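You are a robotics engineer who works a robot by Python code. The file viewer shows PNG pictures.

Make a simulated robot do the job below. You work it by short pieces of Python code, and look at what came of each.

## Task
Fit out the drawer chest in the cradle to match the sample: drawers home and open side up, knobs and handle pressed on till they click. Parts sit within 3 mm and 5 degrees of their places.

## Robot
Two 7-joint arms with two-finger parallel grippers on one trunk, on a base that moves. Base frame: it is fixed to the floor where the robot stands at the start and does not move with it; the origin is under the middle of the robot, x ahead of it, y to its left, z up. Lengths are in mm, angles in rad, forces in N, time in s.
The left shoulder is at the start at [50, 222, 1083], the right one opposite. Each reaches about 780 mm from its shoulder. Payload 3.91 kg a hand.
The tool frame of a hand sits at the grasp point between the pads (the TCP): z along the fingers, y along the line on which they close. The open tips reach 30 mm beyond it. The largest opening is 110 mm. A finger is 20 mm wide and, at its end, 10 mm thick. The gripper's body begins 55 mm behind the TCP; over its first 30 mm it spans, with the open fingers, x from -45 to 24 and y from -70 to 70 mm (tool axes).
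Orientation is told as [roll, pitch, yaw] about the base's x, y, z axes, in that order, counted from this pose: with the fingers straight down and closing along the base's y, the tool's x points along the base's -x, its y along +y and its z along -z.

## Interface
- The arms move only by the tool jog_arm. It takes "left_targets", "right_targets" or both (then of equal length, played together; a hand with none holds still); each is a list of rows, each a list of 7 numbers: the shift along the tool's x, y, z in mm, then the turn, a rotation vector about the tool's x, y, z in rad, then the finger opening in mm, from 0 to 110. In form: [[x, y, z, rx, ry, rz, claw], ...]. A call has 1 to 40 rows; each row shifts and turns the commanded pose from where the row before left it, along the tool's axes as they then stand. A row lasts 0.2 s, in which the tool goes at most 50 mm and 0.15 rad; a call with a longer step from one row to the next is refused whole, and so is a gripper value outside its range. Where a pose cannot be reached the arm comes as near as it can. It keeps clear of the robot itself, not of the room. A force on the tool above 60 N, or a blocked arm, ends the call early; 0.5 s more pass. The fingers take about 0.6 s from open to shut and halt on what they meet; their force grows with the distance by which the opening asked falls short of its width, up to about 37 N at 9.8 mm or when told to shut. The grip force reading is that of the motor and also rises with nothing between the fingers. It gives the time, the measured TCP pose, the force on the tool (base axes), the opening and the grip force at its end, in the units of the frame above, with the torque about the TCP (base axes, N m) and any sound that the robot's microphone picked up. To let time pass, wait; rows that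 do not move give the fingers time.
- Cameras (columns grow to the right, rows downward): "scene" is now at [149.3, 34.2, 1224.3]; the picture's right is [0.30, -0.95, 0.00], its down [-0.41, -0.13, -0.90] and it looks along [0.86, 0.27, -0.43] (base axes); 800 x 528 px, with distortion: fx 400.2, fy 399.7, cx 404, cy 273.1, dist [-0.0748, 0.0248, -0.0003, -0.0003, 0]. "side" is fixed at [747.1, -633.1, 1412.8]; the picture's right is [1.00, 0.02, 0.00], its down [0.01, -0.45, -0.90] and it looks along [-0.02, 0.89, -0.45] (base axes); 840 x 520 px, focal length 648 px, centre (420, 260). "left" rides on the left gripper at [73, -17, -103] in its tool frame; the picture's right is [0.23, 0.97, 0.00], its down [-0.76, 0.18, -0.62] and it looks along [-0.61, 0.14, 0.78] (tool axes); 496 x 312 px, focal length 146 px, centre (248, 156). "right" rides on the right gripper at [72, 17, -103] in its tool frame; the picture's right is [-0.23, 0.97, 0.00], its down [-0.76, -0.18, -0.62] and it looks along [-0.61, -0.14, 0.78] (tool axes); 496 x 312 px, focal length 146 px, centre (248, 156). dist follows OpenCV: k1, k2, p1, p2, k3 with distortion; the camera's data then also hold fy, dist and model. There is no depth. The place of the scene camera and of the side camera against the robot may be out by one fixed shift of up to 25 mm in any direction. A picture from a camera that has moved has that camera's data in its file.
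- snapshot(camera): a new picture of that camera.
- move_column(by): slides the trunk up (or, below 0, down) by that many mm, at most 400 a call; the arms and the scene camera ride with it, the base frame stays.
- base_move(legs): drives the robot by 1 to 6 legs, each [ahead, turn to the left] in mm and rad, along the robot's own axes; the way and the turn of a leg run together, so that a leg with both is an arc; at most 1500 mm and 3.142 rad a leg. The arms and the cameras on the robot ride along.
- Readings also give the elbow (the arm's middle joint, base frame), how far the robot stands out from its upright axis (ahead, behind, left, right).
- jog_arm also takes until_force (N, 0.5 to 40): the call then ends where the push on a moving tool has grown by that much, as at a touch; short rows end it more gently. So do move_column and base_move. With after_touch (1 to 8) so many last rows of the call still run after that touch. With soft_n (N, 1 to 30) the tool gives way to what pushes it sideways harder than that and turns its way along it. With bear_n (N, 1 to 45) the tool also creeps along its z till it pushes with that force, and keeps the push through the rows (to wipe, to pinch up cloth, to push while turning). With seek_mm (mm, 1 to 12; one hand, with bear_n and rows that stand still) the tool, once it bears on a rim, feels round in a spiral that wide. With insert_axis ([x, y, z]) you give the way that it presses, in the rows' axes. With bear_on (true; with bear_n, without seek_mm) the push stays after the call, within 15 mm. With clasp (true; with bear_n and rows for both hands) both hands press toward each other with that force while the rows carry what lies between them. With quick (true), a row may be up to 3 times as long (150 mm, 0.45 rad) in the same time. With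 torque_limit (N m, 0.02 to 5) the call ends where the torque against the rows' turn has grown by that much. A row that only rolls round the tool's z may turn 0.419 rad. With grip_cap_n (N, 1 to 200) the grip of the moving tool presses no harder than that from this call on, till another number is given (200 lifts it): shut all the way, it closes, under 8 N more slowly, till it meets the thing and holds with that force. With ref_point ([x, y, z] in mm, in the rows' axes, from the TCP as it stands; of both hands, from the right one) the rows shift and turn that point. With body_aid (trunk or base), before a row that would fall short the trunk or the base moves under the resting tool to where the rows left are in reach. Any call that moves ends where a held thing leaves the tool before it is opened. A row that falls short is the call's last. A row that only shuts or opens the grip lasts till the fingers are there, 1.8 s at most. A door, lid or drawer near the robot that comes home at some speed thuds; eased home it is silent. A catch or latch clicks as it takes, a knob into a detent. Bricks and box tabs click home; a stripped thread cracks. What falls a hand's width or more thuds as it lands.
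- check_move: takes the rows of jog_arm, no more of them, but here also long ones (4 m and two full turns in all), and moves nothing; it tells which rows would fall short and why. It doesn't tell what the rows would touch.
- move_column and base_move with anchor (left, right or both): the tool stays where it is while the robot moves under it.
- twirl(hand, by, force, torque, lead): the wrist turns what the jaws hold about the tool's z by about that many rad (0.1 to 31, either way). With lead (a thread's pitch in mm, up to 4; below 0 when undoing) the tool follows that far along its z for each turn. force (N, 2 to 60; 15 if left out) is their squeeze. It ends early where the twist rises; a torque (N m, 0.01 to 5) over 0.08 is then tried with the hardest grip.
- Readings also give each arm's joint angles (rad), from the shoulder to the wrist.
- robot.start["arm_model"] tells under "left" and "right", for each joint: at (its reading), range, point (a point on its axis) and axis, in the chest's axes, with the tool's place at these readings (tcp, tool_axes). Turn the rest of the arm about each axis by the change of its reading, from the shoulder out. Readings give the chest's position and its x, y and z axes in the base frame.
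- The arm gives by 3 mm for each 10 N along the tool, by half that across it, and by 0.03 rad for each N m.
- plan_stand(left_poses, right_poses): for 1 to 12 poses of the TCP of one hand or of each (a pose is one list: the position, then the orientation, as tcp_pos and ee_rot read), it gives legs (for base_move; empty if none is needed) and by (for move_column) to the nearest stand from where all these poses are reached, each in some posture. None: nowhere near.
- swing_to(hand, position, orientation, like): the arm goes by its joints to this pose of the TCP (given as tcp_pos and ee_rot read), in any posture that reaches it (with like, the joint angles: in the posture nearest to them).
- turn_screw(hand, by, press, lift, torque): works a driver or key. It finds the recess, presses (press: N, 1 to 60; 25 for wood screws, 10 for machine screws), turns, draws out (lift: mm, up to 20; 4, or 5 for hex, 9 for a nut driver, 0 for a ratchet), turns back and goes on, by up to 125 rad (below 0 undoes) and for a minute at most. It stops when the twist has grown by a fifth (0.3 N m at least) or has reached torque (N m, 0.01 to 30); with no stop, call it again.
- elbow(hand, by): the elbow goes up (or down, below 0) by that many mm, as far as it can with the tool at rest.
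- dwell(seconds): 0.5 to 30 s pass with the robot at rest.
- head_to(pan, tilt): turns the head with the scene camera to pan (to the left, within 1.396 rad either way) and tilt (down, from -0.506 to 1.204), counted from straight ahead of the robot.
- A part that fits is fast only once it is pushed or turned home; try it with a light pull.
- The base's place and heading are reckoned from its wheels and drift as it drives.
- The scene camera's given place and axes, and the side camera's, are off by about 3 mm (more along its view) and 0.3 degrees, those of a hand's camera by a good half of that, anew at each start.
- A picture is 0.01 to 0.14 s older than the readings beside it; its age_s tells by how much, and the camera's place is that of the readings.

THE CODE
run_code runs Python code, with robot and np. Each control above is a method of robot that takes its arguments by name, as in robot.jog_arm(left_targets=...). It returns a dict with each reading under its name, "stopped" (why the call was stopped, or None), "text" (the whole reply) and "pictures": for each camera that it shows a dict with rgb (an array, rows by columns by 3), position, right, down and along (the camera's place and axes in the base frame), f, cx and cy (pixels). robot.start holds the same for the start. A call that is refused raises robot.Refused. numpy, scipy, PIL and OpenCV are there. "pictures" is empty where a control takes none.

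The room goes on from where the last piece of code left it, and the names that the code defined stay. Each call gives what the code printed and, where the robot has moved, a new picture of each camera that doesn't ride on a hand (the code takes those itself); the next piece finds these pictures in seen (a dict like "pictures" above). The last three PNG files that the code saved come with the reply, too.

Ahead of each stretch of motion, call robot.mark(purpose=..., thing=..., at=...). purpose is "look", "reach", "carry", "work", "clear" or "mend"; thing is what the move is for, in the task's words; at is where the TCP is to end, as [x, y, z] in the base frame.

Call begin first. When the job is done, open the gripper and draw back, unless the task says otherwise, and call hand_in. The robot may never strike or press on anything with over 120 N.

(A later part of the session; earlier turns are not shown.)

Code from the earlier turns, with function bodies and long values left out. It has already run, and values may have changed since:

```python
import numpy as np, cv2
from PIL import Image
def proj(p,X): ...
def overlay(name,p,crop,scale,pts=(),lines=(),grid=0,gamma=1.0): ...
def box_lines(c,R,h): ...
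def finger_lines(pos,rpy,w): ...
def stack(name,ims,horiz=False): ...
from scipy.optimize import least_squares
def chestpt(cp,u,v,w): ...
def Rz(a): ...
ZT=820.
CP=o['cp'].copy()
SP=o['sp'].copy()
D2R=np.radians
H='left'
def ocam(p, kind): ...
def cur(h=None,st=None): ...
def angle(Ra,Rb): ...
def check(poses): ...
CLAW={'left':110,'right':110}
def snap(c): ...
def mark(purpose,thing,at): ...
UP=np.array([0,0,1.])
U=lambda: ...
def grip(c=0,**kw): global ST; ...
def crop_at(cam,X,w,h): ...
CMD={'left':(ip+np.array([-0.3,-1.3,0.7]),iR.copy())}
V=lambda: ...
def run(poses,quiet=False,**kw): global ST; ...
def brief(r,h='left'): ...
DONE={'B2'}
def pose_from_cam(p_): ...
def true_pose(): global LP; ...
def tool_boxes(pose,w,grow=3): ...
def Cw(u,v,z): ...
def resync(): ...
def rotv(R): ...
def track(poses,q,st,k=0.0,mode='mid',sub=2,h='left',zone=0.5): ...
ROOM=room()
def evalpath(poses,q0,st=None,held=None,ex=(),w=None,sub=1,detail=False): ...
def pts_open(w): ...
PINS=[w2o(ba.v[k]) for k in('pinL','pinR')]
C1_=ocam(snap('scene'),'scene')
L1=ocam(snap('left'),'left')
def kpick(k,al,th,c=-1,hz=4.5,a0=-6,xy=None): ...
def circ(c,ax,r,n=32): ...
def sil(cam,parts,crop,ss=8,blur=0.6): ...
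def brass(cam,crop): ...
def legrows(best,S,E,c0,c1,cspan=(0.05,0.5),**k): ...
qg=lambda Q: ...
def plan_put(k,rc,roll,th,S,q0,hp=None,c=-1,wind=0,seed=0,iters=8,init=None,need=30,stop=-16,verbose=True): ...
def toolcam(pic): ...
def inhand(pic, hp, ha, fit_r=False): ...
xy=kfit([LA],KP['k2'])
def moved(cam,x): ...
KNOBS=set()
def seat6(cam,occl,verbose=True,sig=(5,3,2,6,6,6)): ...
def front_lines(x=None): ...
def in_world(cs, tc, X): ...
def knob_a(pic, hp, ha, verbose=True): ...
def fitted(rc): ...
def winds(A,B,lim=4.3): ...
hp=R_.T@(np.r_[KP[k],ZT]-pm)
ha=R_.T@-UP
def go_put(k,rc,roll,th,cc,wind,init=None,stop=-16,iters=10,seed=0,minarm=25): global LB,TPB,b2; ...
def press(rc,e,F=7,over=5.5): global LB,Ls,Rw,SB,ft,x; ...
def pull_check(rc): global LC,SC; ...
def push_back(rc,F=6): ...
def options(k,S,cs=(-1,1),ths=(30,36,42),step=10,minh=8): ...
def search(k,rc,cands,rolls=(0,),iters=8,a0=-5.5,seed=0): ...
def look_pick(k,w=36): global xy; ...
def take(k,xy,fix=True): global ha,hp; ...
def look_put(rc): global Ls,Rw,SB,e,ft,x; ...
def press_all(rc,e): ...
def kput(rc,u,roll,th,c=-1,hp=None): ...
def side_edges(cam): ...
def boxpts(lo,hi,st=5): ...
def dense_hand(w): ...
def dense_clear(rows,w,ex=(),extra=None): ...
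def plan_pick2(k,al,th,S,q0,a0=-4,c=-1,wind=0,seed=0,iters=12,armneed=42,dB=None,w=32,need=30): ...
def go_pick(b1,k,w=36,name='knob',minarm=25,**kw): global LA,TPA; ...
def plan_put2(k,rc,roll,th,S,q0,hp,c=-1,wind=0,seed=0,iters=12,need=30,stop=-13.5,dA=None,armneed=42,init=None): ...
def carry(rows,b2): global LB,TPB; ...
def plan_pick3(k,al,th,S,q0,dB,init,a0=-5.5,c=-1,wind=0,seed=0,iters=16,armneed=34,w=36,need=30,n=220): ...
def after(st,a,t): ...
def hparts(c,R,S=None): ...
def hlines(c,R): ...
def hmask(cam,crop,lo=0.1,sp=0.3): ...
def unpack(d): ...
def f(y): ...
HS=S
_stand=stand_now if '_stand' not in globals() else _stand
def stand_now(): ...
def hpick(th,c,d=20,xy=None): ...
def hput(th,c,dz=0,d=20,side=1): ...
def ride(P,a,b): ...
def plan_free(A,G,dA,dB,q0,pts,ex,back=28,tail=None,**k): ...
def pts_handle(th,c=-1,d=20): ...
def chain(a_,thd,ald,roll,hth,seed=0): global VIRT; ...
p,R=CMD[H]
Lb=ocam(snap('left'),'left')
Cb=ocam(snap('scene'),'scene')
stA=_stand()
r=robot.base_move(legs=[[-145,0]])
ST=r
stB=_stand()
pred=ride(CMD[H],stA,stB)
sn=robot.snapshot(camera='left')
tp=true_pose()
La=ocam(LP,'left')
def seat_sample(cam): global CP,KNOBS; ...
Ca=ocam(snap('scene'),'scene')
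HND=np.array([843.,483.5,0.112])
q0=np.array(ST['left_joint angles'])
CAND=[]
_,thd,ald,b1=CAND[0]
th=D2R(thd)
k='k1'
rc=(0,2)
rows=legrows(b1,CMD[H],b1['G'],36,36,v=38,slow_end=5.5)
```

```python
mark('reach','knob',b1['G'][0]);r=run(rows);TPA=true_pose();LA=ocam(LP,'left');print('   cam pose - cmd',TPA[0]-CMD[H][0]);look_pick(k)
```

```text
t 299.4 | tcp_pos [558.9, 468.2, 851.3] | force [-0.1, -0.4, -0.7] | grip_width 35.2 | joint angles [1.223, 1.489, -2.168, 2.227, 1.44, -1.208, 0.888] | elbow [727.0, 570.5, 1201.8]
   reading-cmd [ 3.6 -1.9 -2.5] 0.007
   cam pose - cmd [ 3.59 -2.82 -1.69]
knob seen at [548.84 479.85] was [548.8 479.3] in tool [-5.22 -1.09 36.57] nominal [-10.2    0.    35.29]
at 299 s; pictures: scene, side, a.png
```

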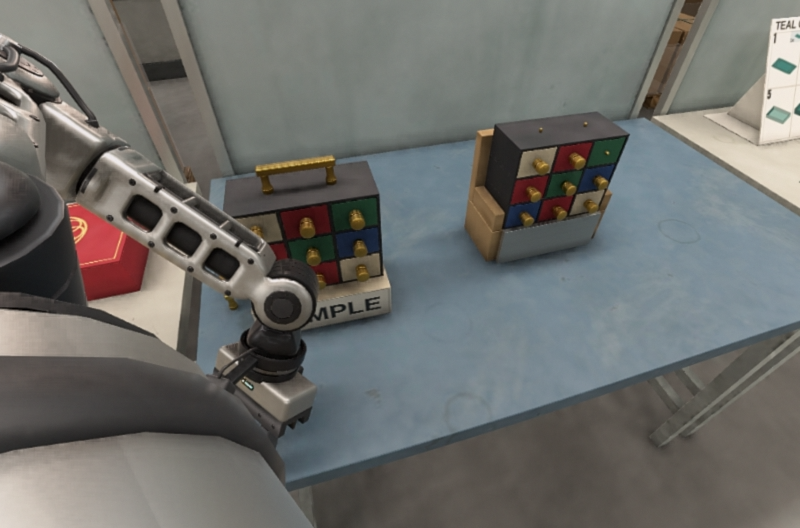

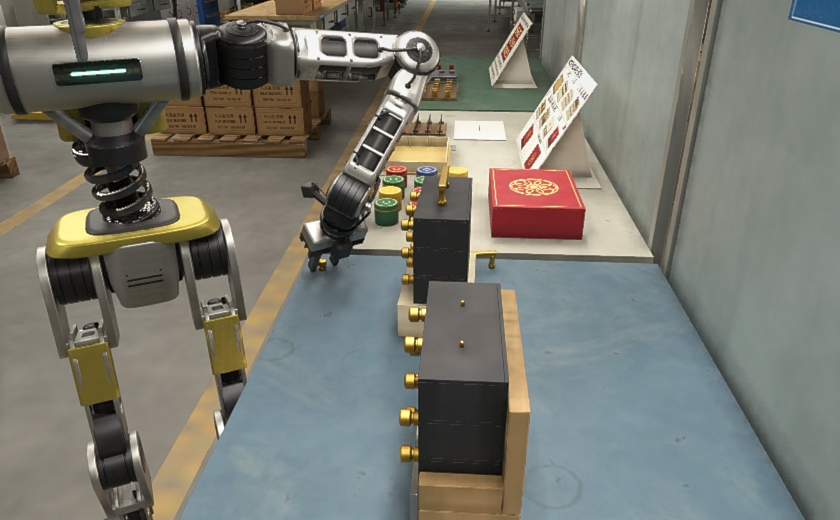

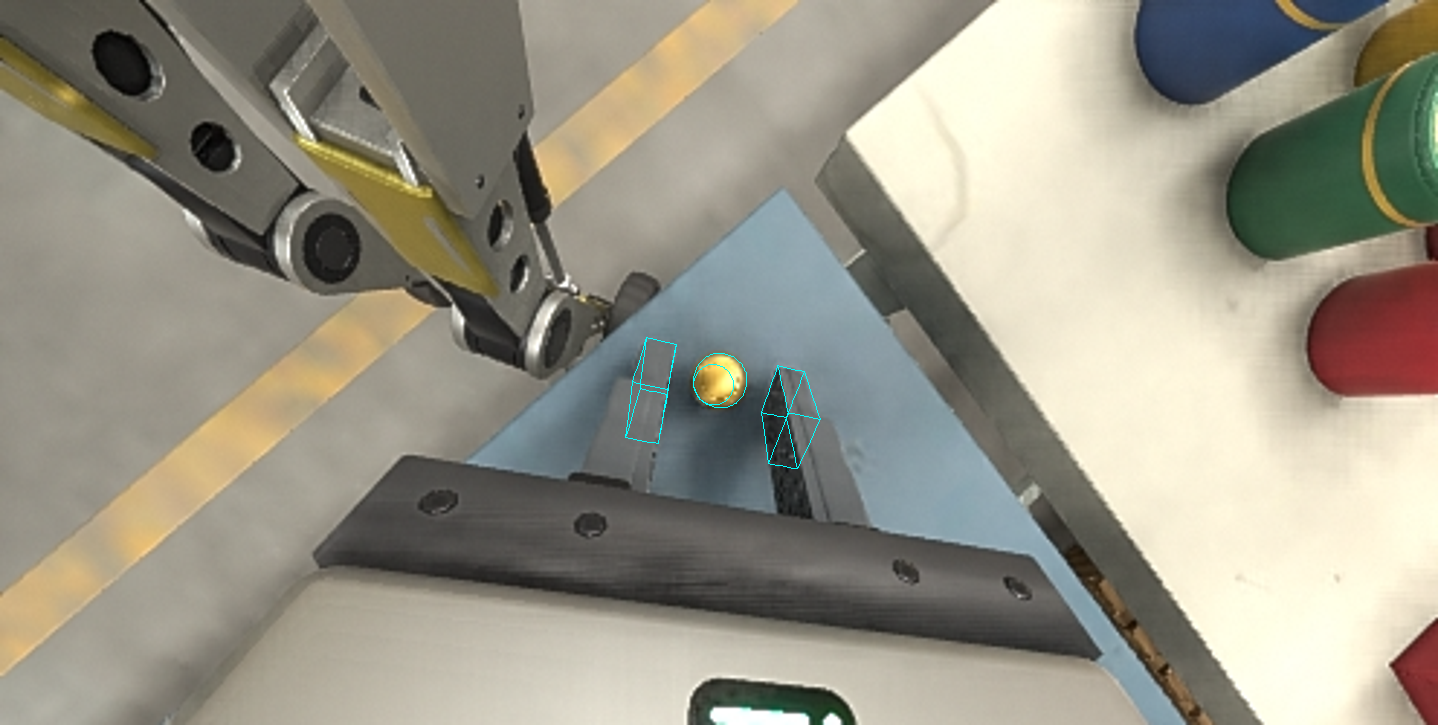

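```python
take(k,xy)
q0=np.array(ST['left_joint angles']);a=np.array([np.cos(D2R(ald)),np.sin(D2R(ald)),0]);CAND=[]
for roll in(-22,-30):
  for seed in range(2):
    b=plan_put2(k,rc,D2R(roll),th,CMD[H],q0,hp,seed=seed,dA=UP+0.2*a,stop=-15);rows=legrows(b,CMD[H],b['G'],0,0,v=38,up=3);ev=evalpath(rows,q0,w=18);dc=dense_clear(rows,18,extra=np.r_[circ(hp,ha,8,8)]);CAND.append((b['cost']-0.3*min(dc[:-3]),roll,b,rows,ev,dc));print(roll,len(rows),round(ev['arm']),dc)
_,roll,b2,rows,ev,dc=min(CAND,key=lambda a:a[0]);print(roll)
if min(dc[:-3])>=20 and ev['arm']>38 and carry(rows,b2): look_put(rc)
```

```text
t 299.9 | tcp_pos [558.9, 468.4, 851.7] | force [0.6, 0.1, 0.0] | grip_width 16.4 | joint angles [1.225, 1.492, -2.166, 2.229, 1.44, -1.208, 0.888] | elbow [727.0, 570.5, 1201.8]
   >>  {'left_mean force': [0.22, -0.03, 0.16]}
   cmd resynced by [ 3.61 -2.66 -1.72]
held [-5.09  0.   36.39] [-0.56  0.    0.83]
cost 26 T 26 margin 0.23 arm 47 hand slack 1 err 0.0 |q6| 1.24 [1.5, 0.07, -1.94, 0.59, 0.77, -1.24, 2.15]
-22 21 45 [44, 47, 50, 55, 56, 54, 52, 50, 48, 59, 60, 60, 60, 60, 55, 50, 42, 37, 29, 14, 6]
cost 26 T 26 margin 0.23 arm 47 hand slack 2 err 0.0 |q6| 1.24 [1.5, 0.07, -1.95, 0.59, 0.78, -1.24, 2.15]
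-22 21 45 [44, 47, 49, 53, 54, 54, 55, 56, 57, 60, 60, 60, 60, 60, 60, 56, 44, 36, 28, 14, 6]
cost 26 T 26 margin 0.23 arm 47 hand slack 0 err 0.0 |q6| 1.24 [1.5, 0.16, -1.92, 0.76, 0.66, -1.24, 2.34]
-30 21 45 [44, 47, 49, 50, 50, 48, 48, 48, 47, 59, 60, 60, 60, 60, 53, 43, 35, 30, 26, 14, 6]
cost 26 T 26 margin 0.23 arm 48 hand slack 1 err 0.0 |q6| 1.24 [1.49, 0.16, -1.9, 0.76, 0.64, -1.24, 2.34]
-30 21 45 [44, 47, 51, 51, 49, 46, 45, 43, 41, 48, 60, 60, 60, 57, 47, 41, 35, 31, 28, 14, 6]
-22
check: every row is in reach
t 304.6 | tcp_pos [693.4, -117.6, 1025.1] | force [-0.7, 0.2, -0.9] | grip_width 16.4 | joint angles [1.496, 0.072, -1.887, 0.677, 0.717, -1.316, 2.171] | elbow [567.6, 211.3, 1196.0]
   reading-cmd [-3.8  0.8 -0.5] 0.010
seated by [-1.95 -1.61 -1.35  1.2  -0.33 -0.53] drawer dv [-0.2 -0.2  0.1  0.2 -0.6  0.1  0.7  0.6 -0.4] grow 0.25 n 187 rms 0.20
foot from pin [-22.33  -1.82   0.62] by reading [-18.97   1.29   0.49] axis [ 1.   -0.01 -0.01]
at 305 s; pictures: scene, side, a.png
```

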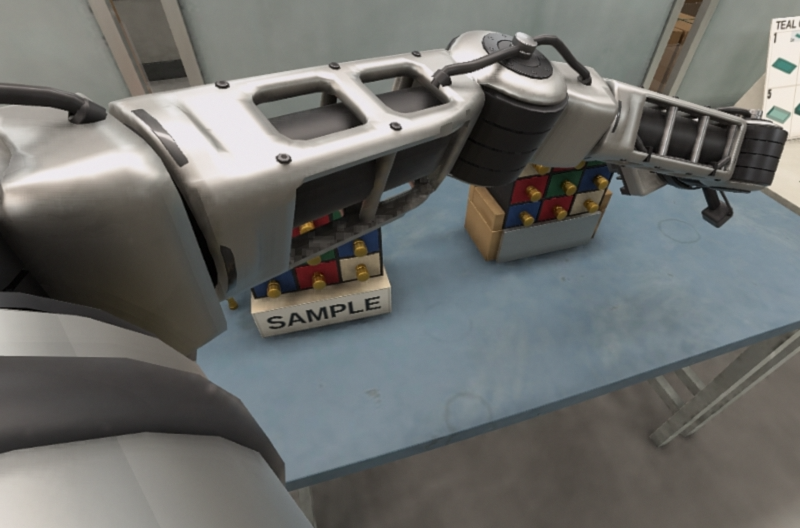

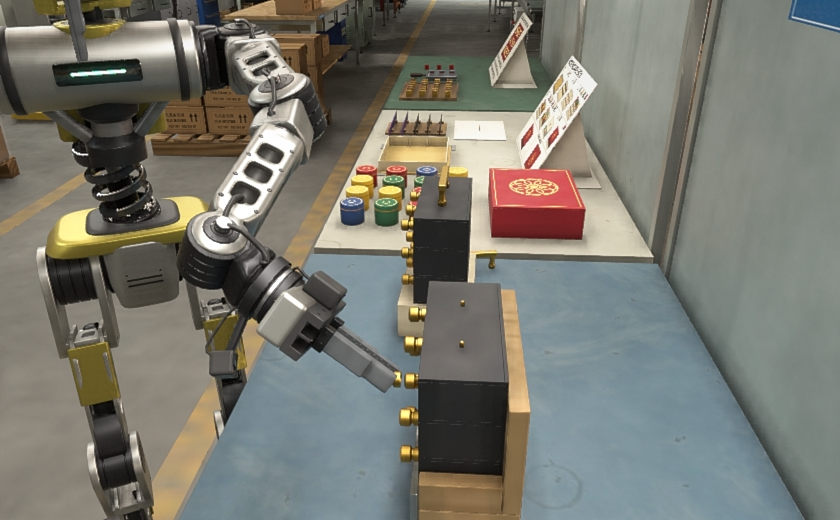

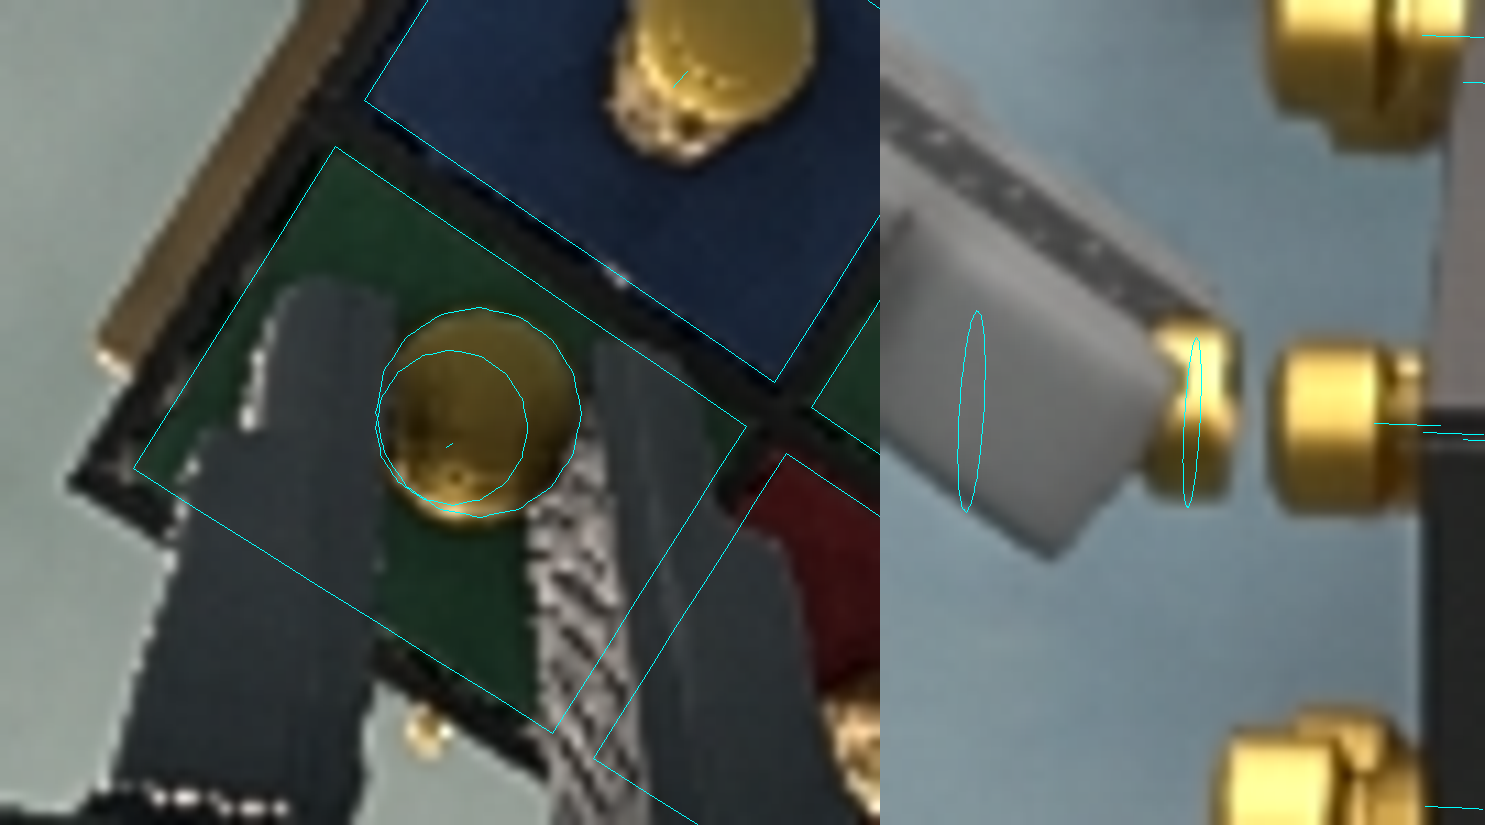

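```python
dR=rotv(cur()[1]@CMD[H][1].T);dR2=rotv(TPB[1]@CMD[H][1].T);print('turn of reading against cmd',dR*1000,dR2*1000)
CMD[H]=((cur()[0]+TPB[0])/2,Rz(-0.006)@CMD[H][1])
press_all(rc,(-21.5,-2.0,1.0))
```

```text
turn of reading against cmd [ 4.28  3.96 -7.98] [ 4.95  2.99 -9.66]
t 306.8 | tcp_pos [712.9, -117.9, 1024.7] | force [-2.1, 1.0, 2.1] | grip_width 16.4 | joint angles [1.484, 0.082, -1.874, 0.623, 0.71, -1.267, 2.133] | elbow [569.0, 210.5, 1193.2]
   >> stopped in row 8 (left hand): the force on the tool changed by as much as was asked; the commanded pose now lies on the row's line, as far along as the tool got {'heard': 'snap'}
   reading-cmd [-0.  -0.5 -0.1] 0.007
went [20.2  2.  -1. ] of 21.5 heard: snap
foot from pin [-2.63 -0.45 -0.04]
t 307.8 | tcp_pos [709.6, -117.5, 1024.2] | force [1.0, -1.8, 3.6] | grip_width 16.4 | joint angles [1.485, 0.084, -1.876, 0.641, 0.703, -1.279, 2.145] | elbow [570.6, 212.8, 1189.2]
   reading-cmd [ 0.7 -0.3 -0.6] 0.004
at 308 s; pictures: scene, side, a.png
```

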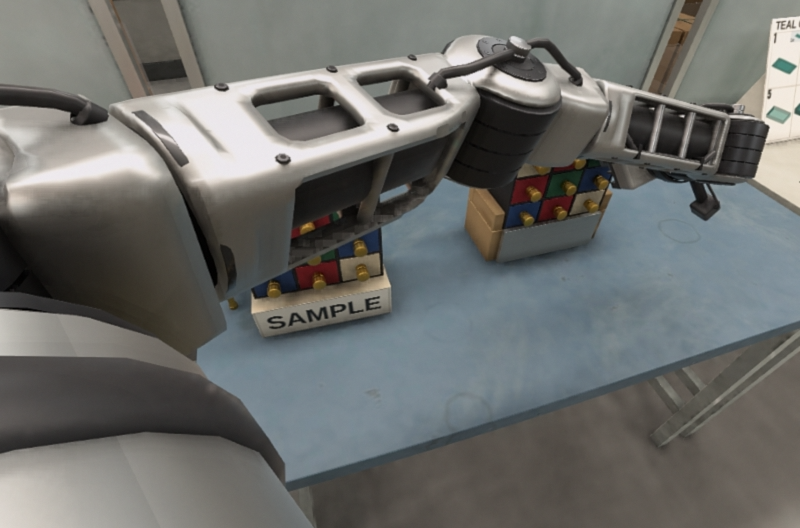

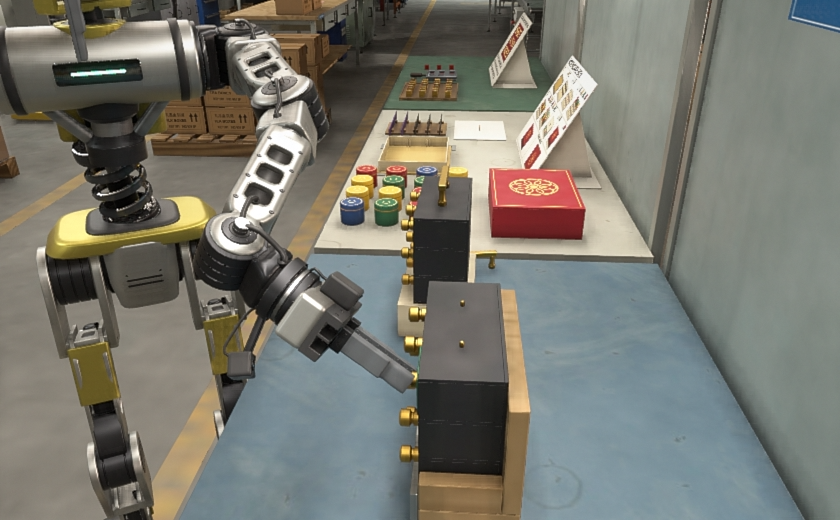

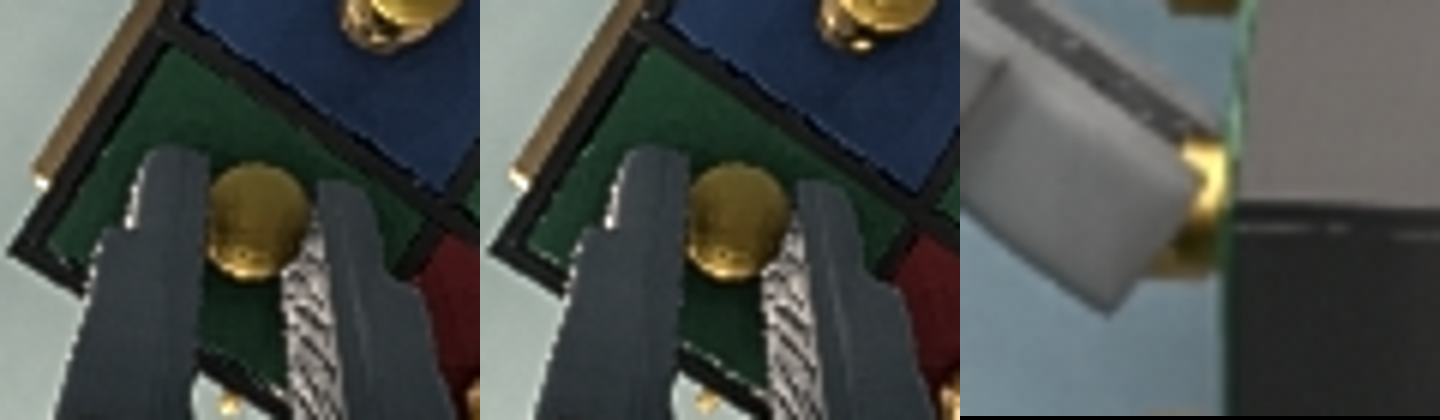

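```python
p,R=CMD[H];mark('work','knob',p+4*U());r=run([(p+U()*d+0.5*UP,R,0) for d in(2.5,4.5,6.3,8,9.5)],until_force=6);print('pushed back',(CMD[H][0]-p)@U());fitted(rc)
SN=ocam(snap('side'),'side');overlay('a.png',SN,(380,280,470,480),6)
q0=np.array(ST['left_joint angles']);CAND=[];S=CMD[H];A=(S[0]-U()*22,S[1]);qa=track([A+(0,)],q0,stand_now())[-1][0]
for hth in(28,34):
  for seed in(0,1):
    Hh=hpick(D2R(hth),-1);a=np.array([np.cos(HND[2]),np.sin(HND[2]),0]);print(hth,end=' ')
    b3=plan_free(A,Hh,-U(),UP+0.3*a,qa,pts_open(34),['handle'],seed=seed,back=34,iters=14,init=(np.array([700,100,1100.]),np.array([950,400,1150.])))
    A4=(Hh[0]+(UP+0.3*a)*25,Hh[1]);E=hput(D2R(hth),-1,20);print('   ',end=' ')
    b4=plan_free(A4,E,UP+0.3*a,UP,b3['q'],pts_handle(D2R(hth)),['handle'],back=12,tail=[E,hput(D2R(hth),-1,-4)],seed=seed,iters=12,init=(np.array([950,450,1100.]),np.array([850,100,1150.])))
    rows=legrows(b3,S,Hh,34,34,v=38,slow_end=5.5);print('    ',len(rows),dense_clear(rows,34,['handle']));CAND.append((b3['cost']+b4['cost'],hth,b3,b4))
```

```text
t 309.4 | tcp_pos [712.9, -119.0, 1024.4] | force [-2.2, 1.0, 2.1] | grip_width 16.4 | joint angles [1.482, 0.082, -1.868, 0.625, 0.705, -1.269, 2.131] | elbow [568.9, 213.4, 1191.0]
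   >> stopped in row 5 (left hand): the force on the tool changed by as much as was asked; the commanded pose now lies on the row's line, as far along as the tool got {}
   reading-cmd [-0.1 -1.6 -0.9] 0.006
pushed back 4.066309608069733
28 cost 29 T 29 margin 0.43 arm 66 hand slack 0 err 0.0 |q6| 1.33 [1.24, 1.53, -2.05, 1.01, 2.33, -1.33, 0.45]
    cost 29 T 27 margin 0.27 arm 66 hand slack 1 err 0.0 |q6| 1.07 [1.74, 0.51, -2.0, 0.59, 2.17, -1.07, 2.63]
     25 [3, 20, 26, 33, 35, 36, 46, 53, 60, 60, 58, 34, 29, 30, 34, 37, 38, 36, 40, 33, 26, 17, 16, 15, 15]
28 cost 29 T 29 margin 0.39 arm 66 hand slack 0 err 0.0 |q6| 1.33 [1.28, 1.53, -2.09, 1.01, 2.34, -1.33, 0.44]
    cost 28 T 27 margin 0.29 arm 66 hand slack 1 err 0.0 |q6| 1.05 [1.76, 0.5, -2.07, 0.59, 2.24, -1.05, 2.62]
     25 [3, 18, 25, 31, 30, 28, 40, 45, 60, 60, 53, 34, 34, 37, 41, 42, 41, 37, 38, 31, 26, 17, 16, 15, 15]
34 cost 29 T 29 margin 0.38 arm 66 hand slack -0 err 0.0 |q6| 1.35 [1.03, 1.43, -1.9, 0.81, 2.44, -1.48, 0.35]
    cost 33 T 27 margin 0.28 arm 66 hand slack 2 err 0.0 |q6| 0.97 [1.68, 0.63, -1.81, 0.77, 1.99, -0.97, 2.7]
     25 [3, 14, 20, 29, 30, 29, 35, 38, 50, 60, 60, 32, 30, 36, 41, 42, 41, 37, 36, 31, 29, 22, 19, 18, 18]
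34 cost 29 T 29 margin 0.33 arm 66 hand slack 1 err 0.0 |q6| 1.35 [1.06, 1.43, -1.95, 0.81, 2.46, -1.47, 0.34]
    cost 32 T 27 margin 0.27 arm 66 hand slack 2 err 0.0 |q6| 0.96 [1.7, 0.63, -1.84, 0.77, 2.03, -0.96, 2.7]
     25 [3, 19, 26, 34, 31, 30, 32, 41, 60, 60, 50, 33, 37, 42, 47, 49, 48, 43, 42, 33, 30, 22, 19, 18, 18]
at 309 s; pictures: scene, side, a.png
```

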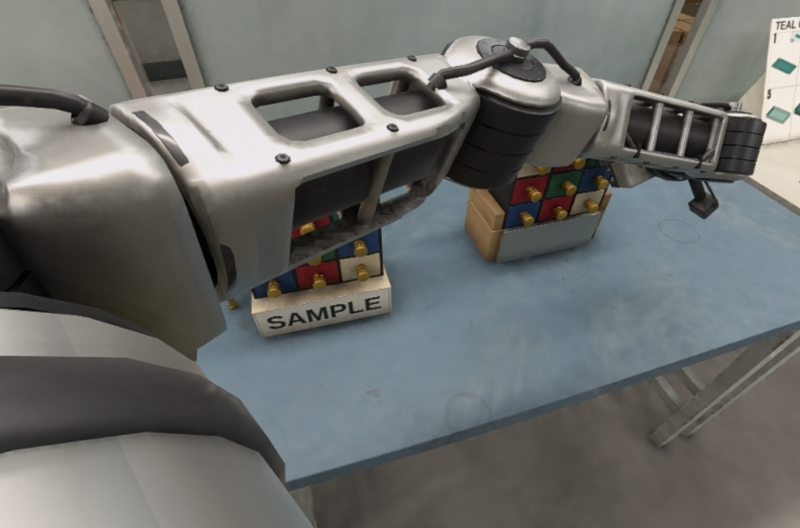

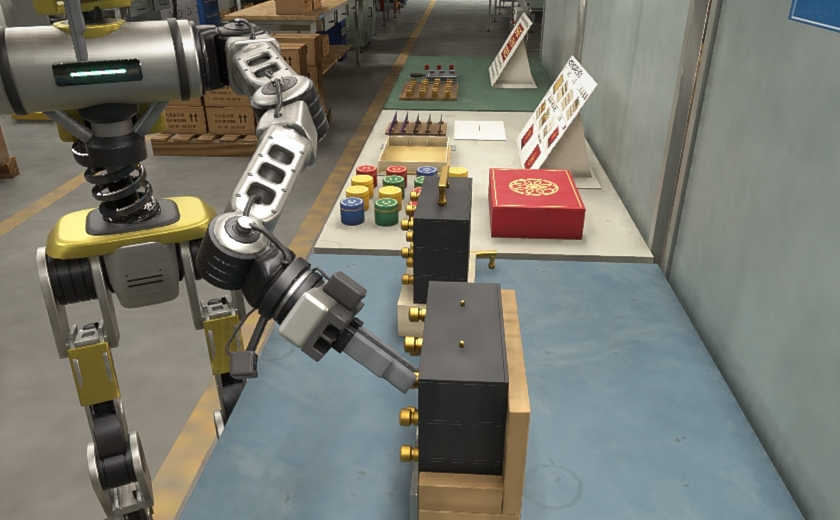

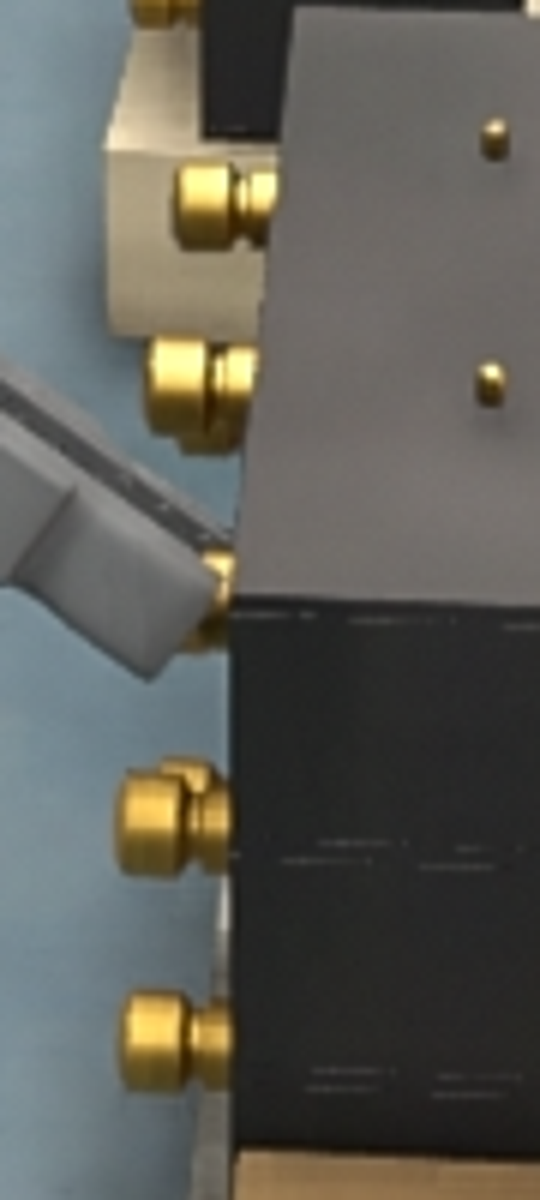

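```python
_,hth,b3,b4=CAND[3];th=D2R(hth);cc=-1
if go_pick(b3,'handle',34,name='handle',v=37,slow_end=6):
    hc_=np.r_[HND[:2],ZT];hR=Rz(HND[2])
    overlay('a.png',LA,(130,0,370,200),5.5,lines=hlines(hc_,hR)+finger_lines(ST['left_tcp_pos'],ST['left_ee_rot'],34))
```

```text
rows 26 err 0.0 margin 0.33 (j6) arm 69 hand 5 dq 0.21 q [1.06, 1.43, -1.94, 0.81, 2.45, -1.47, 0.34]
   arm  [69, 73, 85, 96, 106, 115, 123, 131, 137, 139, 142, 142, 141, 138, 136, 133, 132, 133, 130, 121, 112, 101, 90, 80, 74, 71]
   hand [5, 19, 26, 36, 32, 32, 32, 38, 57, 83, 60, 37, 35, 40, 45, 49, 50, 47, 43, 39, 31, 31, 21, 18, 17, 17]
check: every row is in reach
t 310.1 | tcp_pos [715.1, -117.2, 1023.9] | force [-0.1, 0.5, -0.6] | grip_width 33.4 | joint angles [1.484, 0.087, -1.868, 0.632, 0.703, -1.271, 2.135] | elbow [570.0, 214.9, 1194.1]
   >>  {'left_mean force': [-0.26, 0.27, 0.43]}
t 315.7 | tcp_pos [856.0, 484.5, 867.1] | force [-0.6, 0.5, -0.4] | grip_width 33.4 | joint angles [1.019, 1.424, -1.897, 0.796, 2.447, -1.484, 0.337] | elbow [729.0, 556.7, 1185.6]
   reading-cmd [ 1.9 -0.2  1.1] 0.003
   cam pose - cmd [ 2.02 -0.58  1.52]
at 316 s; pictures: scene, side, a.png
```

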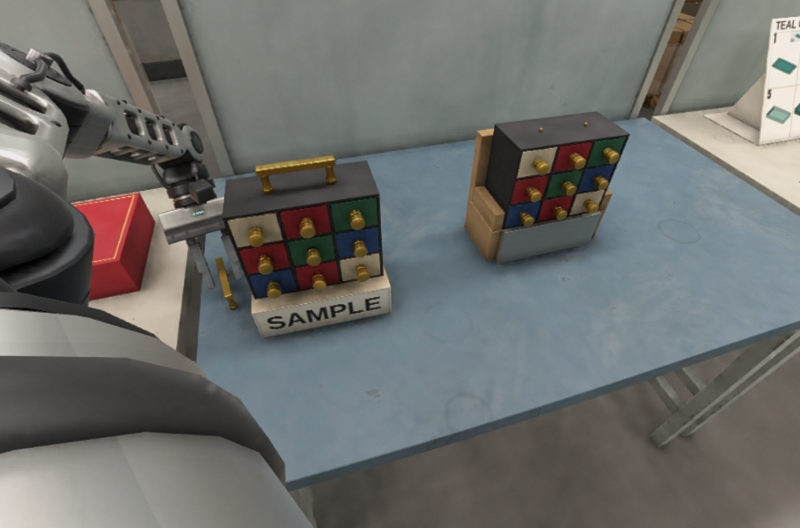

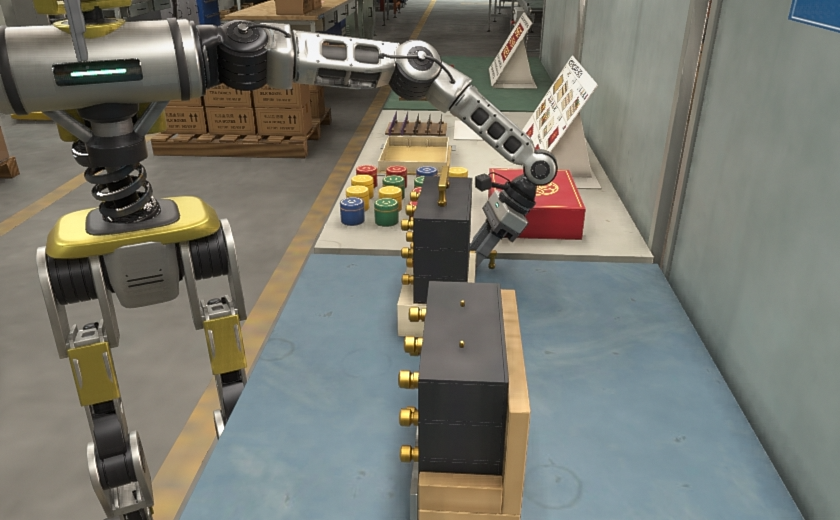

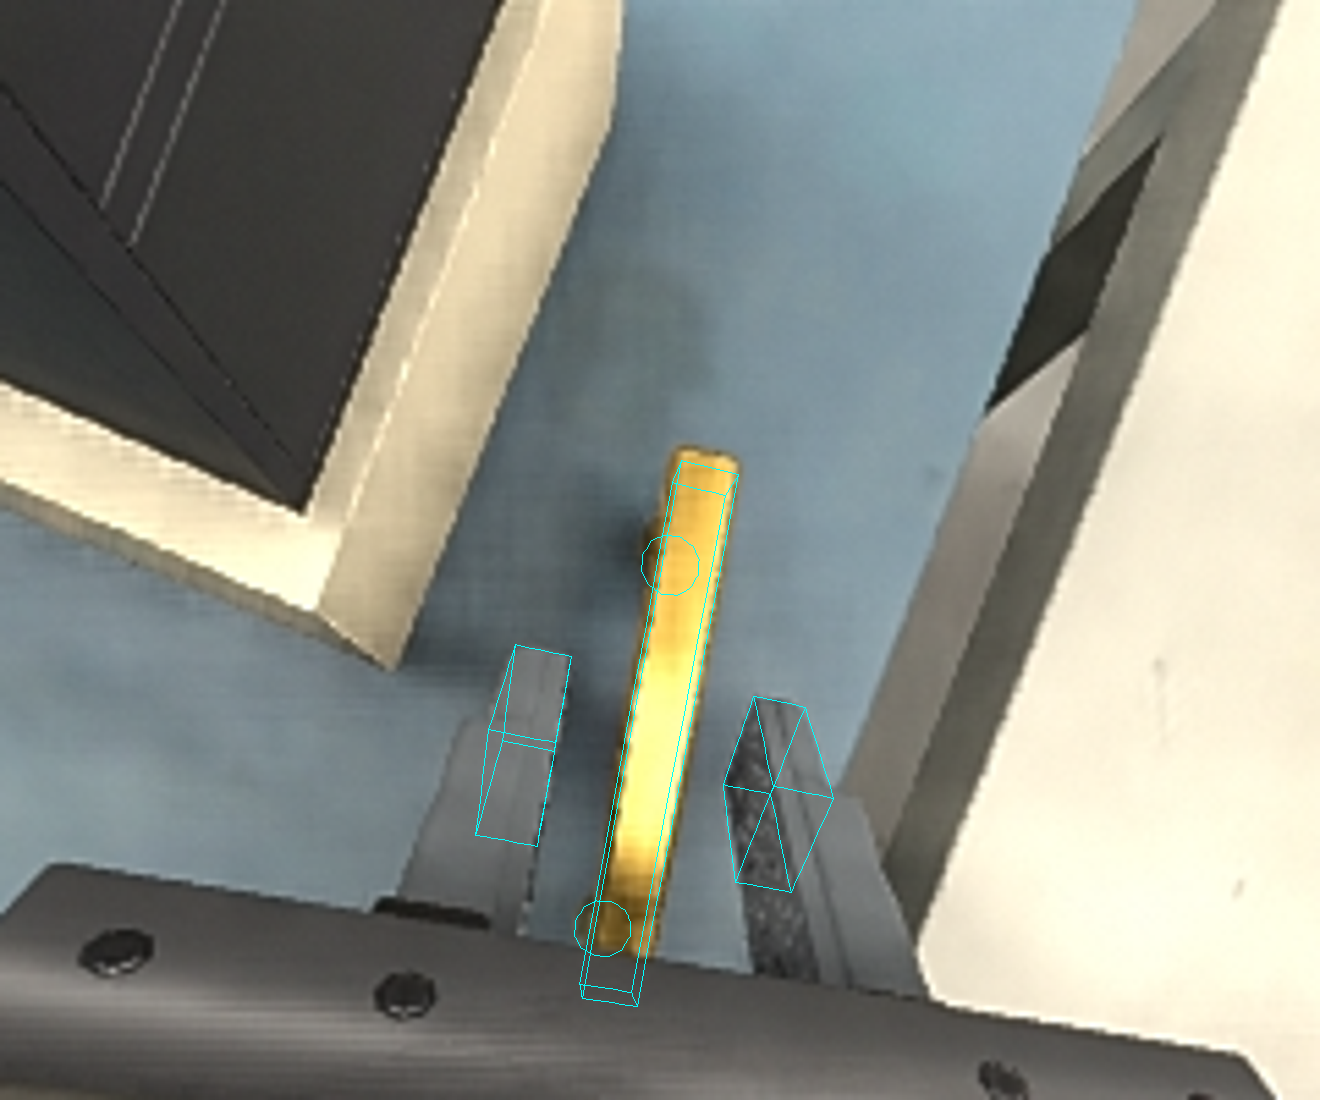

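```python
CN=ocam(snap('scene'),'scene')
def hparts(c,R,S=None):
    S=S or HS;up=R[:,2];sp=S.get('sp',40);P=[c+np.array([[sx*(sp+S['oh']-e_),sy*(S['w']/2-b_),z] for sx in(1,-1) for sy in(1,-1) for z,b_,e_ in((S['top'],1,0.5),(S['top']-1,0,0),(S['top']-S['t']+1,0,0),(S['top']-S['t'],1,0.5))])@R.T]
    for s_ in(1,-1):
        f=c+s_*sp*R[:,0];P+=[np.r_[circ(f,up,S['rf']),circ(f+up*S['hf'],up,S['rf']),circ(f+up*(S['hf']+4),up,S['rp'])],np.r_[circ(f,up,S['rp']),circ(f+up*(S['top']-5),up,S['rp'])]]
    return P
def cropof(cam,c,R,m=4):
    q=proj(cam,np.concatenate(hparts(c,R)));return np.r_[np.floor(q.min(0))-m,np.ceil(q.max(0))+m+1].astype(int)
sc_=chestpt(SP,40,0,0);sR=Rz(SP[3]+np.pi/2);VS=[(cm,cropof(cm,sc_,sR)) for cm in(CN,ocam(seen['scene'],'scene'))][:1]+[(C1_,cropof(C1_,sc_,sR))]
def softmask(cam,cr):
    b=brass(cam,cr);lo=np.percentile(b,30);return np.clip((b-max(lo,0)-0.03)/0.6,0,1)
MS=[softmask(*v) for v in VS];keys=['top','t','w','oh','rf','hf','rp','sp'];H0=dict(HS,sp=40.)
def f(y):
    d=y-100;S={k_:H0[k_]+d[i] for i,k_ in enumerate(keys)}
    return np.concatenate([(sil(cm,hparts(sc_+np.r_[d[8+2*i:10+2*i],d[12]],sR,S),cr)-m).ravel() for i,((cm,cr),m) in enumerate(zip(VS,MS))]+[d[:3]*0.5,[d[12]*2]])
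y=np.full(13,100.)
for stp in(0.01,0.003): y=least_squares(f,y,diff_step=stp).x
d=y-100;print({k_:round(float(H0[k_]+d[i]),1) for i,k_ in enumerate(keys)},d[8:])
Sx={k_:H0[k_]+d[i] for i,k_ in enumerate(keys)}
ims=[]
for i,((cm,cr),m) in enumerate(zip(VS,MS)):
    s_=sil(cm,hparts(sc_+np.r_[d[8+2*i:10+2*i],d[12]],sR,Sx),cr);ims.append(Image.fromarray((np.stack([m,s_,s_],-1)*255).astype(np.uint8)).resize((m.shape[1]*7,m.shape[0]*7),Image.BICUBIC))
stack('a.png',ims+[overlay(None,LA,(235,70,275,120),14,lines=hlines(hc_,hR),grid=5,gamma=0.7)])
print(np.linalg.norm(PINS[0]-PINS[1]))
```

```text
{'top': 36.2, 't': 12.5, 'w': 4.6, 'oh': 6.1, 'rf': 6.5, 'hf': 5.3, 'rp': 4.3, 'sp': 40.5} [3.21 0.18 2.8  1.   0.08]
80.2381885487379
at 316 s; pictures: a.png
```

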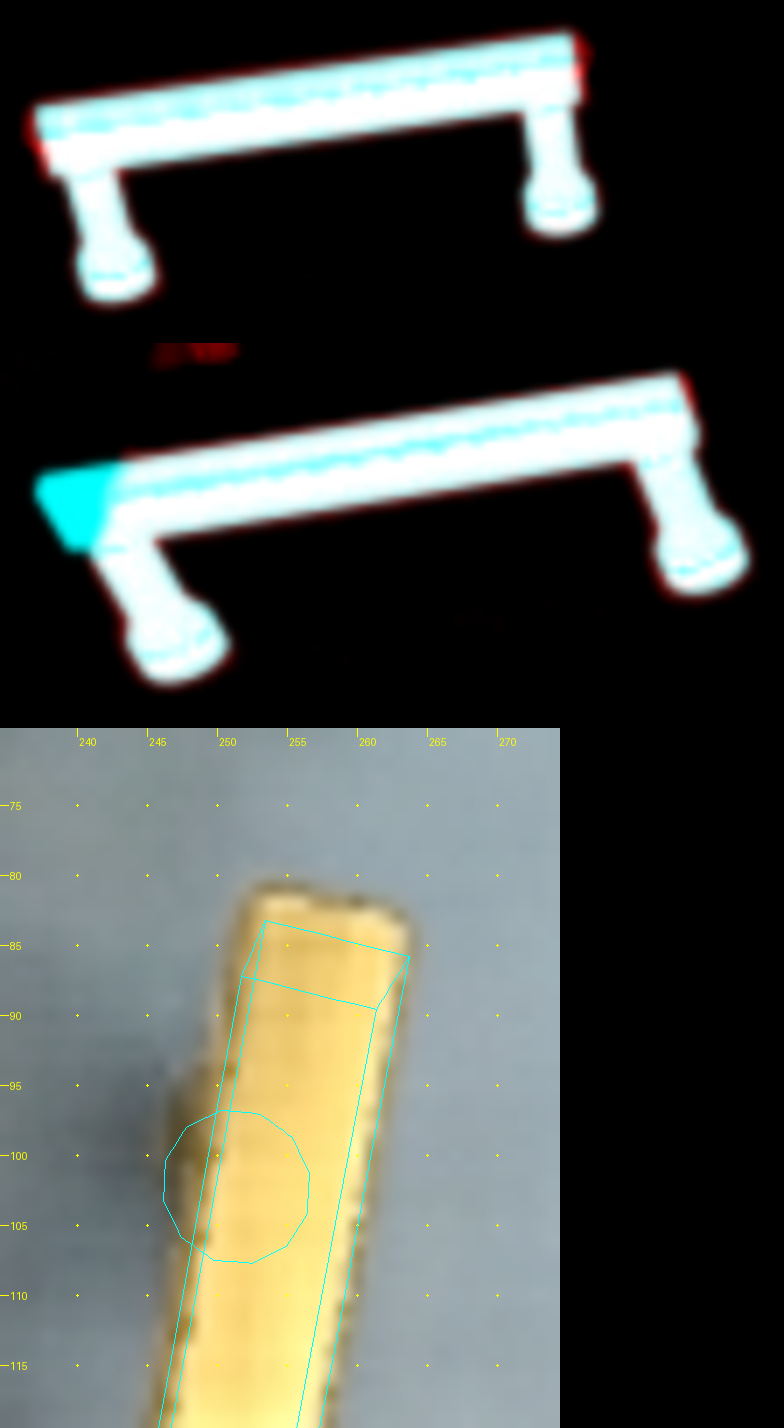

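```python
HS.update(top=36.,t=10.,w=10.,oh=7.,rf=6.5,hf=6.,rp=4.4,sp=40.)
def hfit(cam,c,R,crop,verbose=True):
    crop=np.array(crop);b=brass(cam,crop);m=np.clip((b-0.05)/0.3,0,1)
    def un(d): return c+R@np.r_[d[:2],0],R@Rz(d[2]/50),dict(HS,w=HS['w']+2*d[3],oh=HS['oh']+d[3])
    f=lambda y:(sil(cam,hparts(*un(y-100)),crop)-m).ravel()
    y=np.full(4,100.)
    for stp in(0.01,0.003): y=least_squares(f,y,diff_step=stp).x
    if verbose: print('along %.2f across %.2f yaw %.4f grow %.2f'%(y[0]-100,y[1]-100,(y[2]-100)/50,y[3]-100))
    return un(y-100)[:2]
hc2,hR2=hfit(LA,hc_,hR,(225,70,280,168));hpA=TPA[1].T@(hc2-TPA[0]);hRA=TPA[1].T@hR2;print(hc2,hpA,'\n',hRA)
print('bar centre in tool',hpA+hRA[:,2]*31)
r=grip(0);print(r['left_grasp_force']);tp=true_pose();tc=toolcam(LP);DONE.add('handle')
hpH,hRH=hfit(tc,hpA,hRA,(232,70,280,122));print(hpH,'\n',hRH)
overlay('a.png',tc,(200,60,300,185),8,lines=hlines(hpH,hRH))
```

```text
along -1.88 across 0.11 yaw 0.0151 grow 0.99
[841.12 483.4  818.88] [-14.71   0.81  48.69] 
 [[-0.83  0.01  0.56]
 [ 0.02  1.    0.  ]
 [-0.56  0.01 -0.83]]
bar centre in tool [ 2.61  0.86 22.98]
t 316.3 | tcp_pos [855.9, 484.4, 867.0] | force [2.1, -0.2, -0.5] | grip_width 11.0 | joint angles [1.019, 1.426, -1.897, 0.796, 2.445, -1.482, 0.339] | elbow [729.0, 556.7, 1185.6]
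   >>  {'left_mean force': [0.07, 0.06, 0.2]}
37.2
along 0.09 across -0.45 yaw -0.0165 grow 0.96
[-14.8    0.37  48.63] 
 [[-0.83 -0.    0.56]
 [ 0.    1.    0.  ]
 [-0.56  0.   -0.83]]
at 316 s; pictures: scene, side, a.png
```

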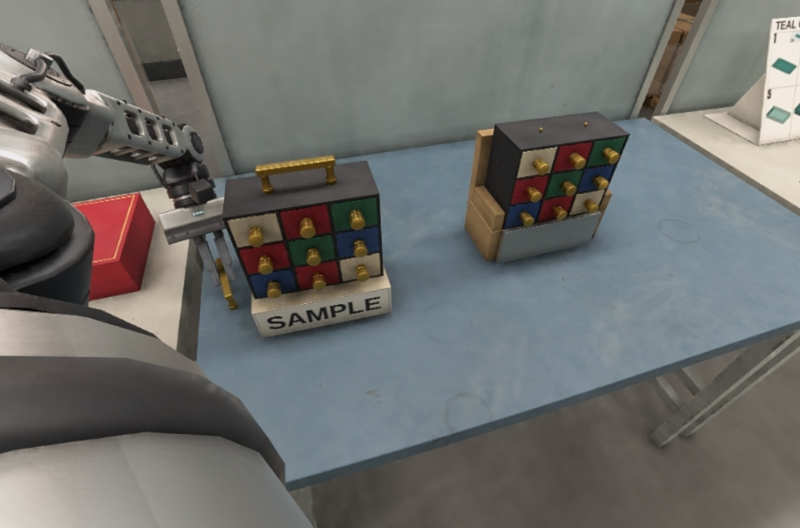

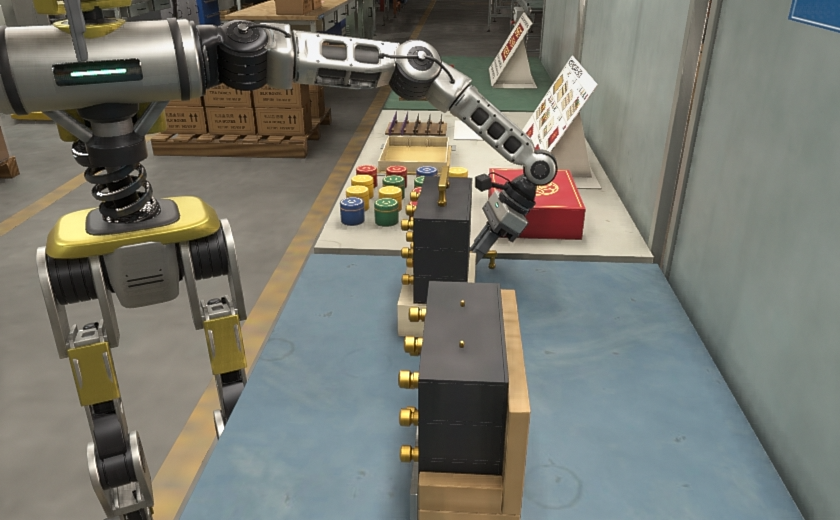

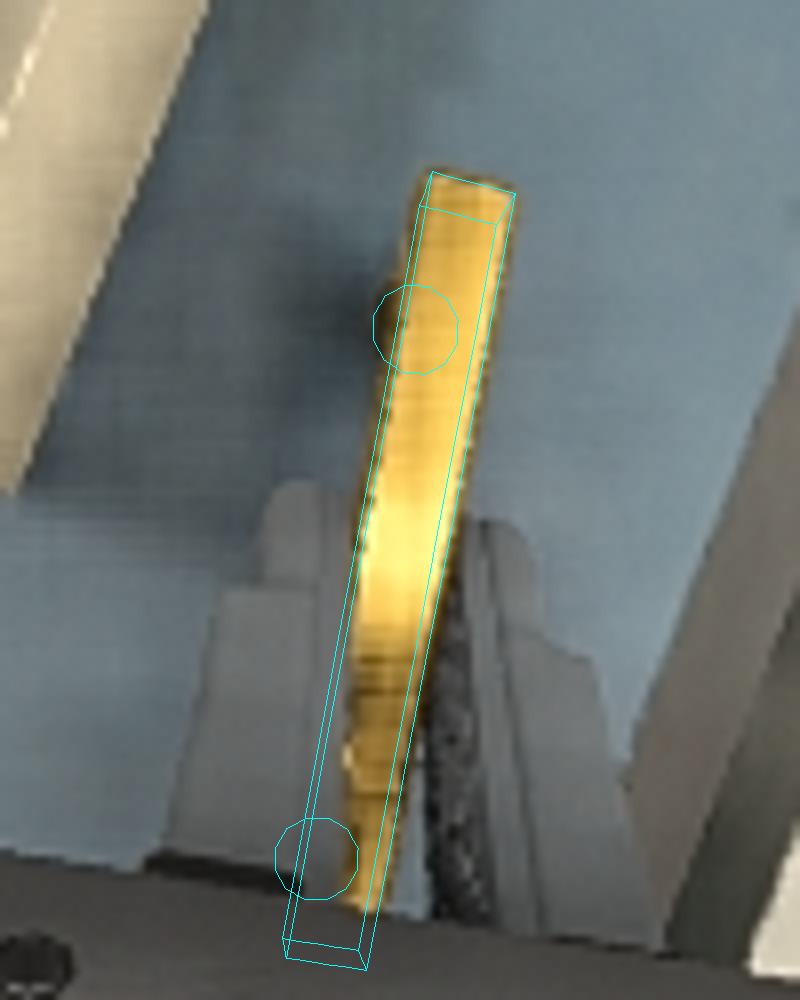

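```python
HS.update(w=12.,oh=7.3);hpH=hpH-0.6*hRH[:,0];hpH[1]=0.2;resync()
RT=Rz(CP[3]+np.pi/2)
def hplace(dz,du=0,dv=0):
    R=RT@hRH.T;return Cw(40+du,dv,dz)-R@hpH,R
HP_=np.array([[x_,y_,z_] for x_ in(-47,-25,0,25,47) for y_ in(-6,6) for z_ in((0,18,36) if abs(x_)>40 else (25,36))],float);HPT=hpH+HP_@hRH.T
q0=np.array(ST['left_joint angles']);S=CMD[H];a=np.array([np.cos(HND[2]),np.sin(HND[2]),0]);d_=UP+0.3*a;A4=(S[0]+d_*25,S[1]);qa=track([A4+(0,)],q0,stand_now())[-1][0];E=hplace(19,2.0,1.0);CAND=[]
for seed in range(3):
    b=plan_free(A4,E,d_,UP,qa,np.r_[pts_open(11),HPT],['handle'],back=14,tail=[E,hplace(-4)],seed=seed,iters=14,need=36,init=(np.array([950,450,1100.]),np.array([850,100,1150.])))
    rows=legrows(b,S,E,0,0,v=36,up=3.5,slow_end=5.5);ev=evalpath(rows,q0,w=11);dc=dense_clear(rows,11,extra=HPT);CAND.append((b['cost']-0.3*min(dc[4:-4]),b,rows,ev,dc));print(len(rows),round(ev['arm']),round(ev['m'],2),dc)
_,b4,rows,ev,dc=min(CAND,key=lambda a:a[0]);print([r_[0].round().tolist() for r_ in rows[::3]])
if min(dc[4:-4])>=22 and ev['arm']>38 and check(rows):
    mark('carry','handle',E[0]);run(rows);TPB=true_pose();LB=ocam(LP,'left');hw=TPB[0]+TPB[1]@hpH;hRw=TPB[1]@hRH
    top=[Cw(0,95,0),Cw(0,-95,0),Cw(84,-95,0),Cw(84,95,0)];TOPL=list(zip(top,top[1:]+top[:1]))+[(Cw(40,s_*40,0),Cw(40,s_*40,6)) for s_ in(1,-1)]
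    overlay('a.png',LB,(140,0,380,200),6,lines=hlines(hw,hRw)+TOPL)
    SB=ocam(snap('side'),'side');CB=ocam(snap('scene'),'scene')
    stack('b.png',[overlay(None,SB,crop_at(SB,Cw(40,0,15),70,100),8,lines=hlines(hw,hRw)+TOPL),overlay(None,CB,crop_at(CB,Cw(40,0,15),100,80),9,lines=hlines(hw,hRw)+TOPL)],True)
```

```text
cmd resynced by [ 1.84 -0.99  1.18]
cost 34 T 27 margin 0.27 arm 66 hand slack 0 err 0.0 |q6| 0.99 [1.66, 0.66, -1.73, 0.81, 1.92, -0.99, 2.73]
25 76 0.27 [18, 20, 37, 37, 40, 47, 58, 60, 60, 60, 60, 60, 60, 60, 60, 48, 38, 36, 42, 46, 43, 38, 28, 16, 9]
cost 34 T 27 margin 0.25 arm 66 hand slack 1 err 0.0 |q6| 0.97 [1.69, 0.65, -1.81, 0.81, 1.99, -0.97, 2.72]
25 76 0.29 [18, 21, 42, 35, 42, 51, 60, 60, 60, 60, 60, 60, 60, 60, 60, 50, 42, 46, 53, 55, 52, 43, 28, 16, 9]
cost 35 T 27 margin 0.27 arm 66 hand slack 0 err 0.0 |q6| 0.99 [1.67, 0.66, -1.74, 0.81, 1.93, -0.99, 2.73]
25 76 0.28 [18, 21, 41, 34, 42, 52, 60, 60, 60, 60, 60, 60, 60, 60, 60, 51, 46, 51, 57, 60, 56, 46, 28, 16, 9]
[[859.0, 484.0, 877.0], [915.0, 485.0, 934.0], [946.0, 405.0, 991.0], [944.0, 311.0, 1038.0], [926.0, 215.0, 1080.0], [896.0, 121.0, 1116.0], [853.0, 28.0, 1142.0], [800.0, -45.0, 1139.0], [792.0, -52.0, 1104.0]]
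check: every row is in reach
t 321.8 | tcp_pos [789.7, -52.8, 1102.5] | force [0.1, -0.2, -1.7] | grip_width 11.0 | joint angles [1.724, 0.648, -1.785, 0.785, 1.977, -1.026, 2.719] | elbow [695.5, 321.9, 1257.1]
   reading-cmd [-2.  -0.4 -1.6] 0.007
at 322 s; pictures: scene, side, a.png, b.png
```

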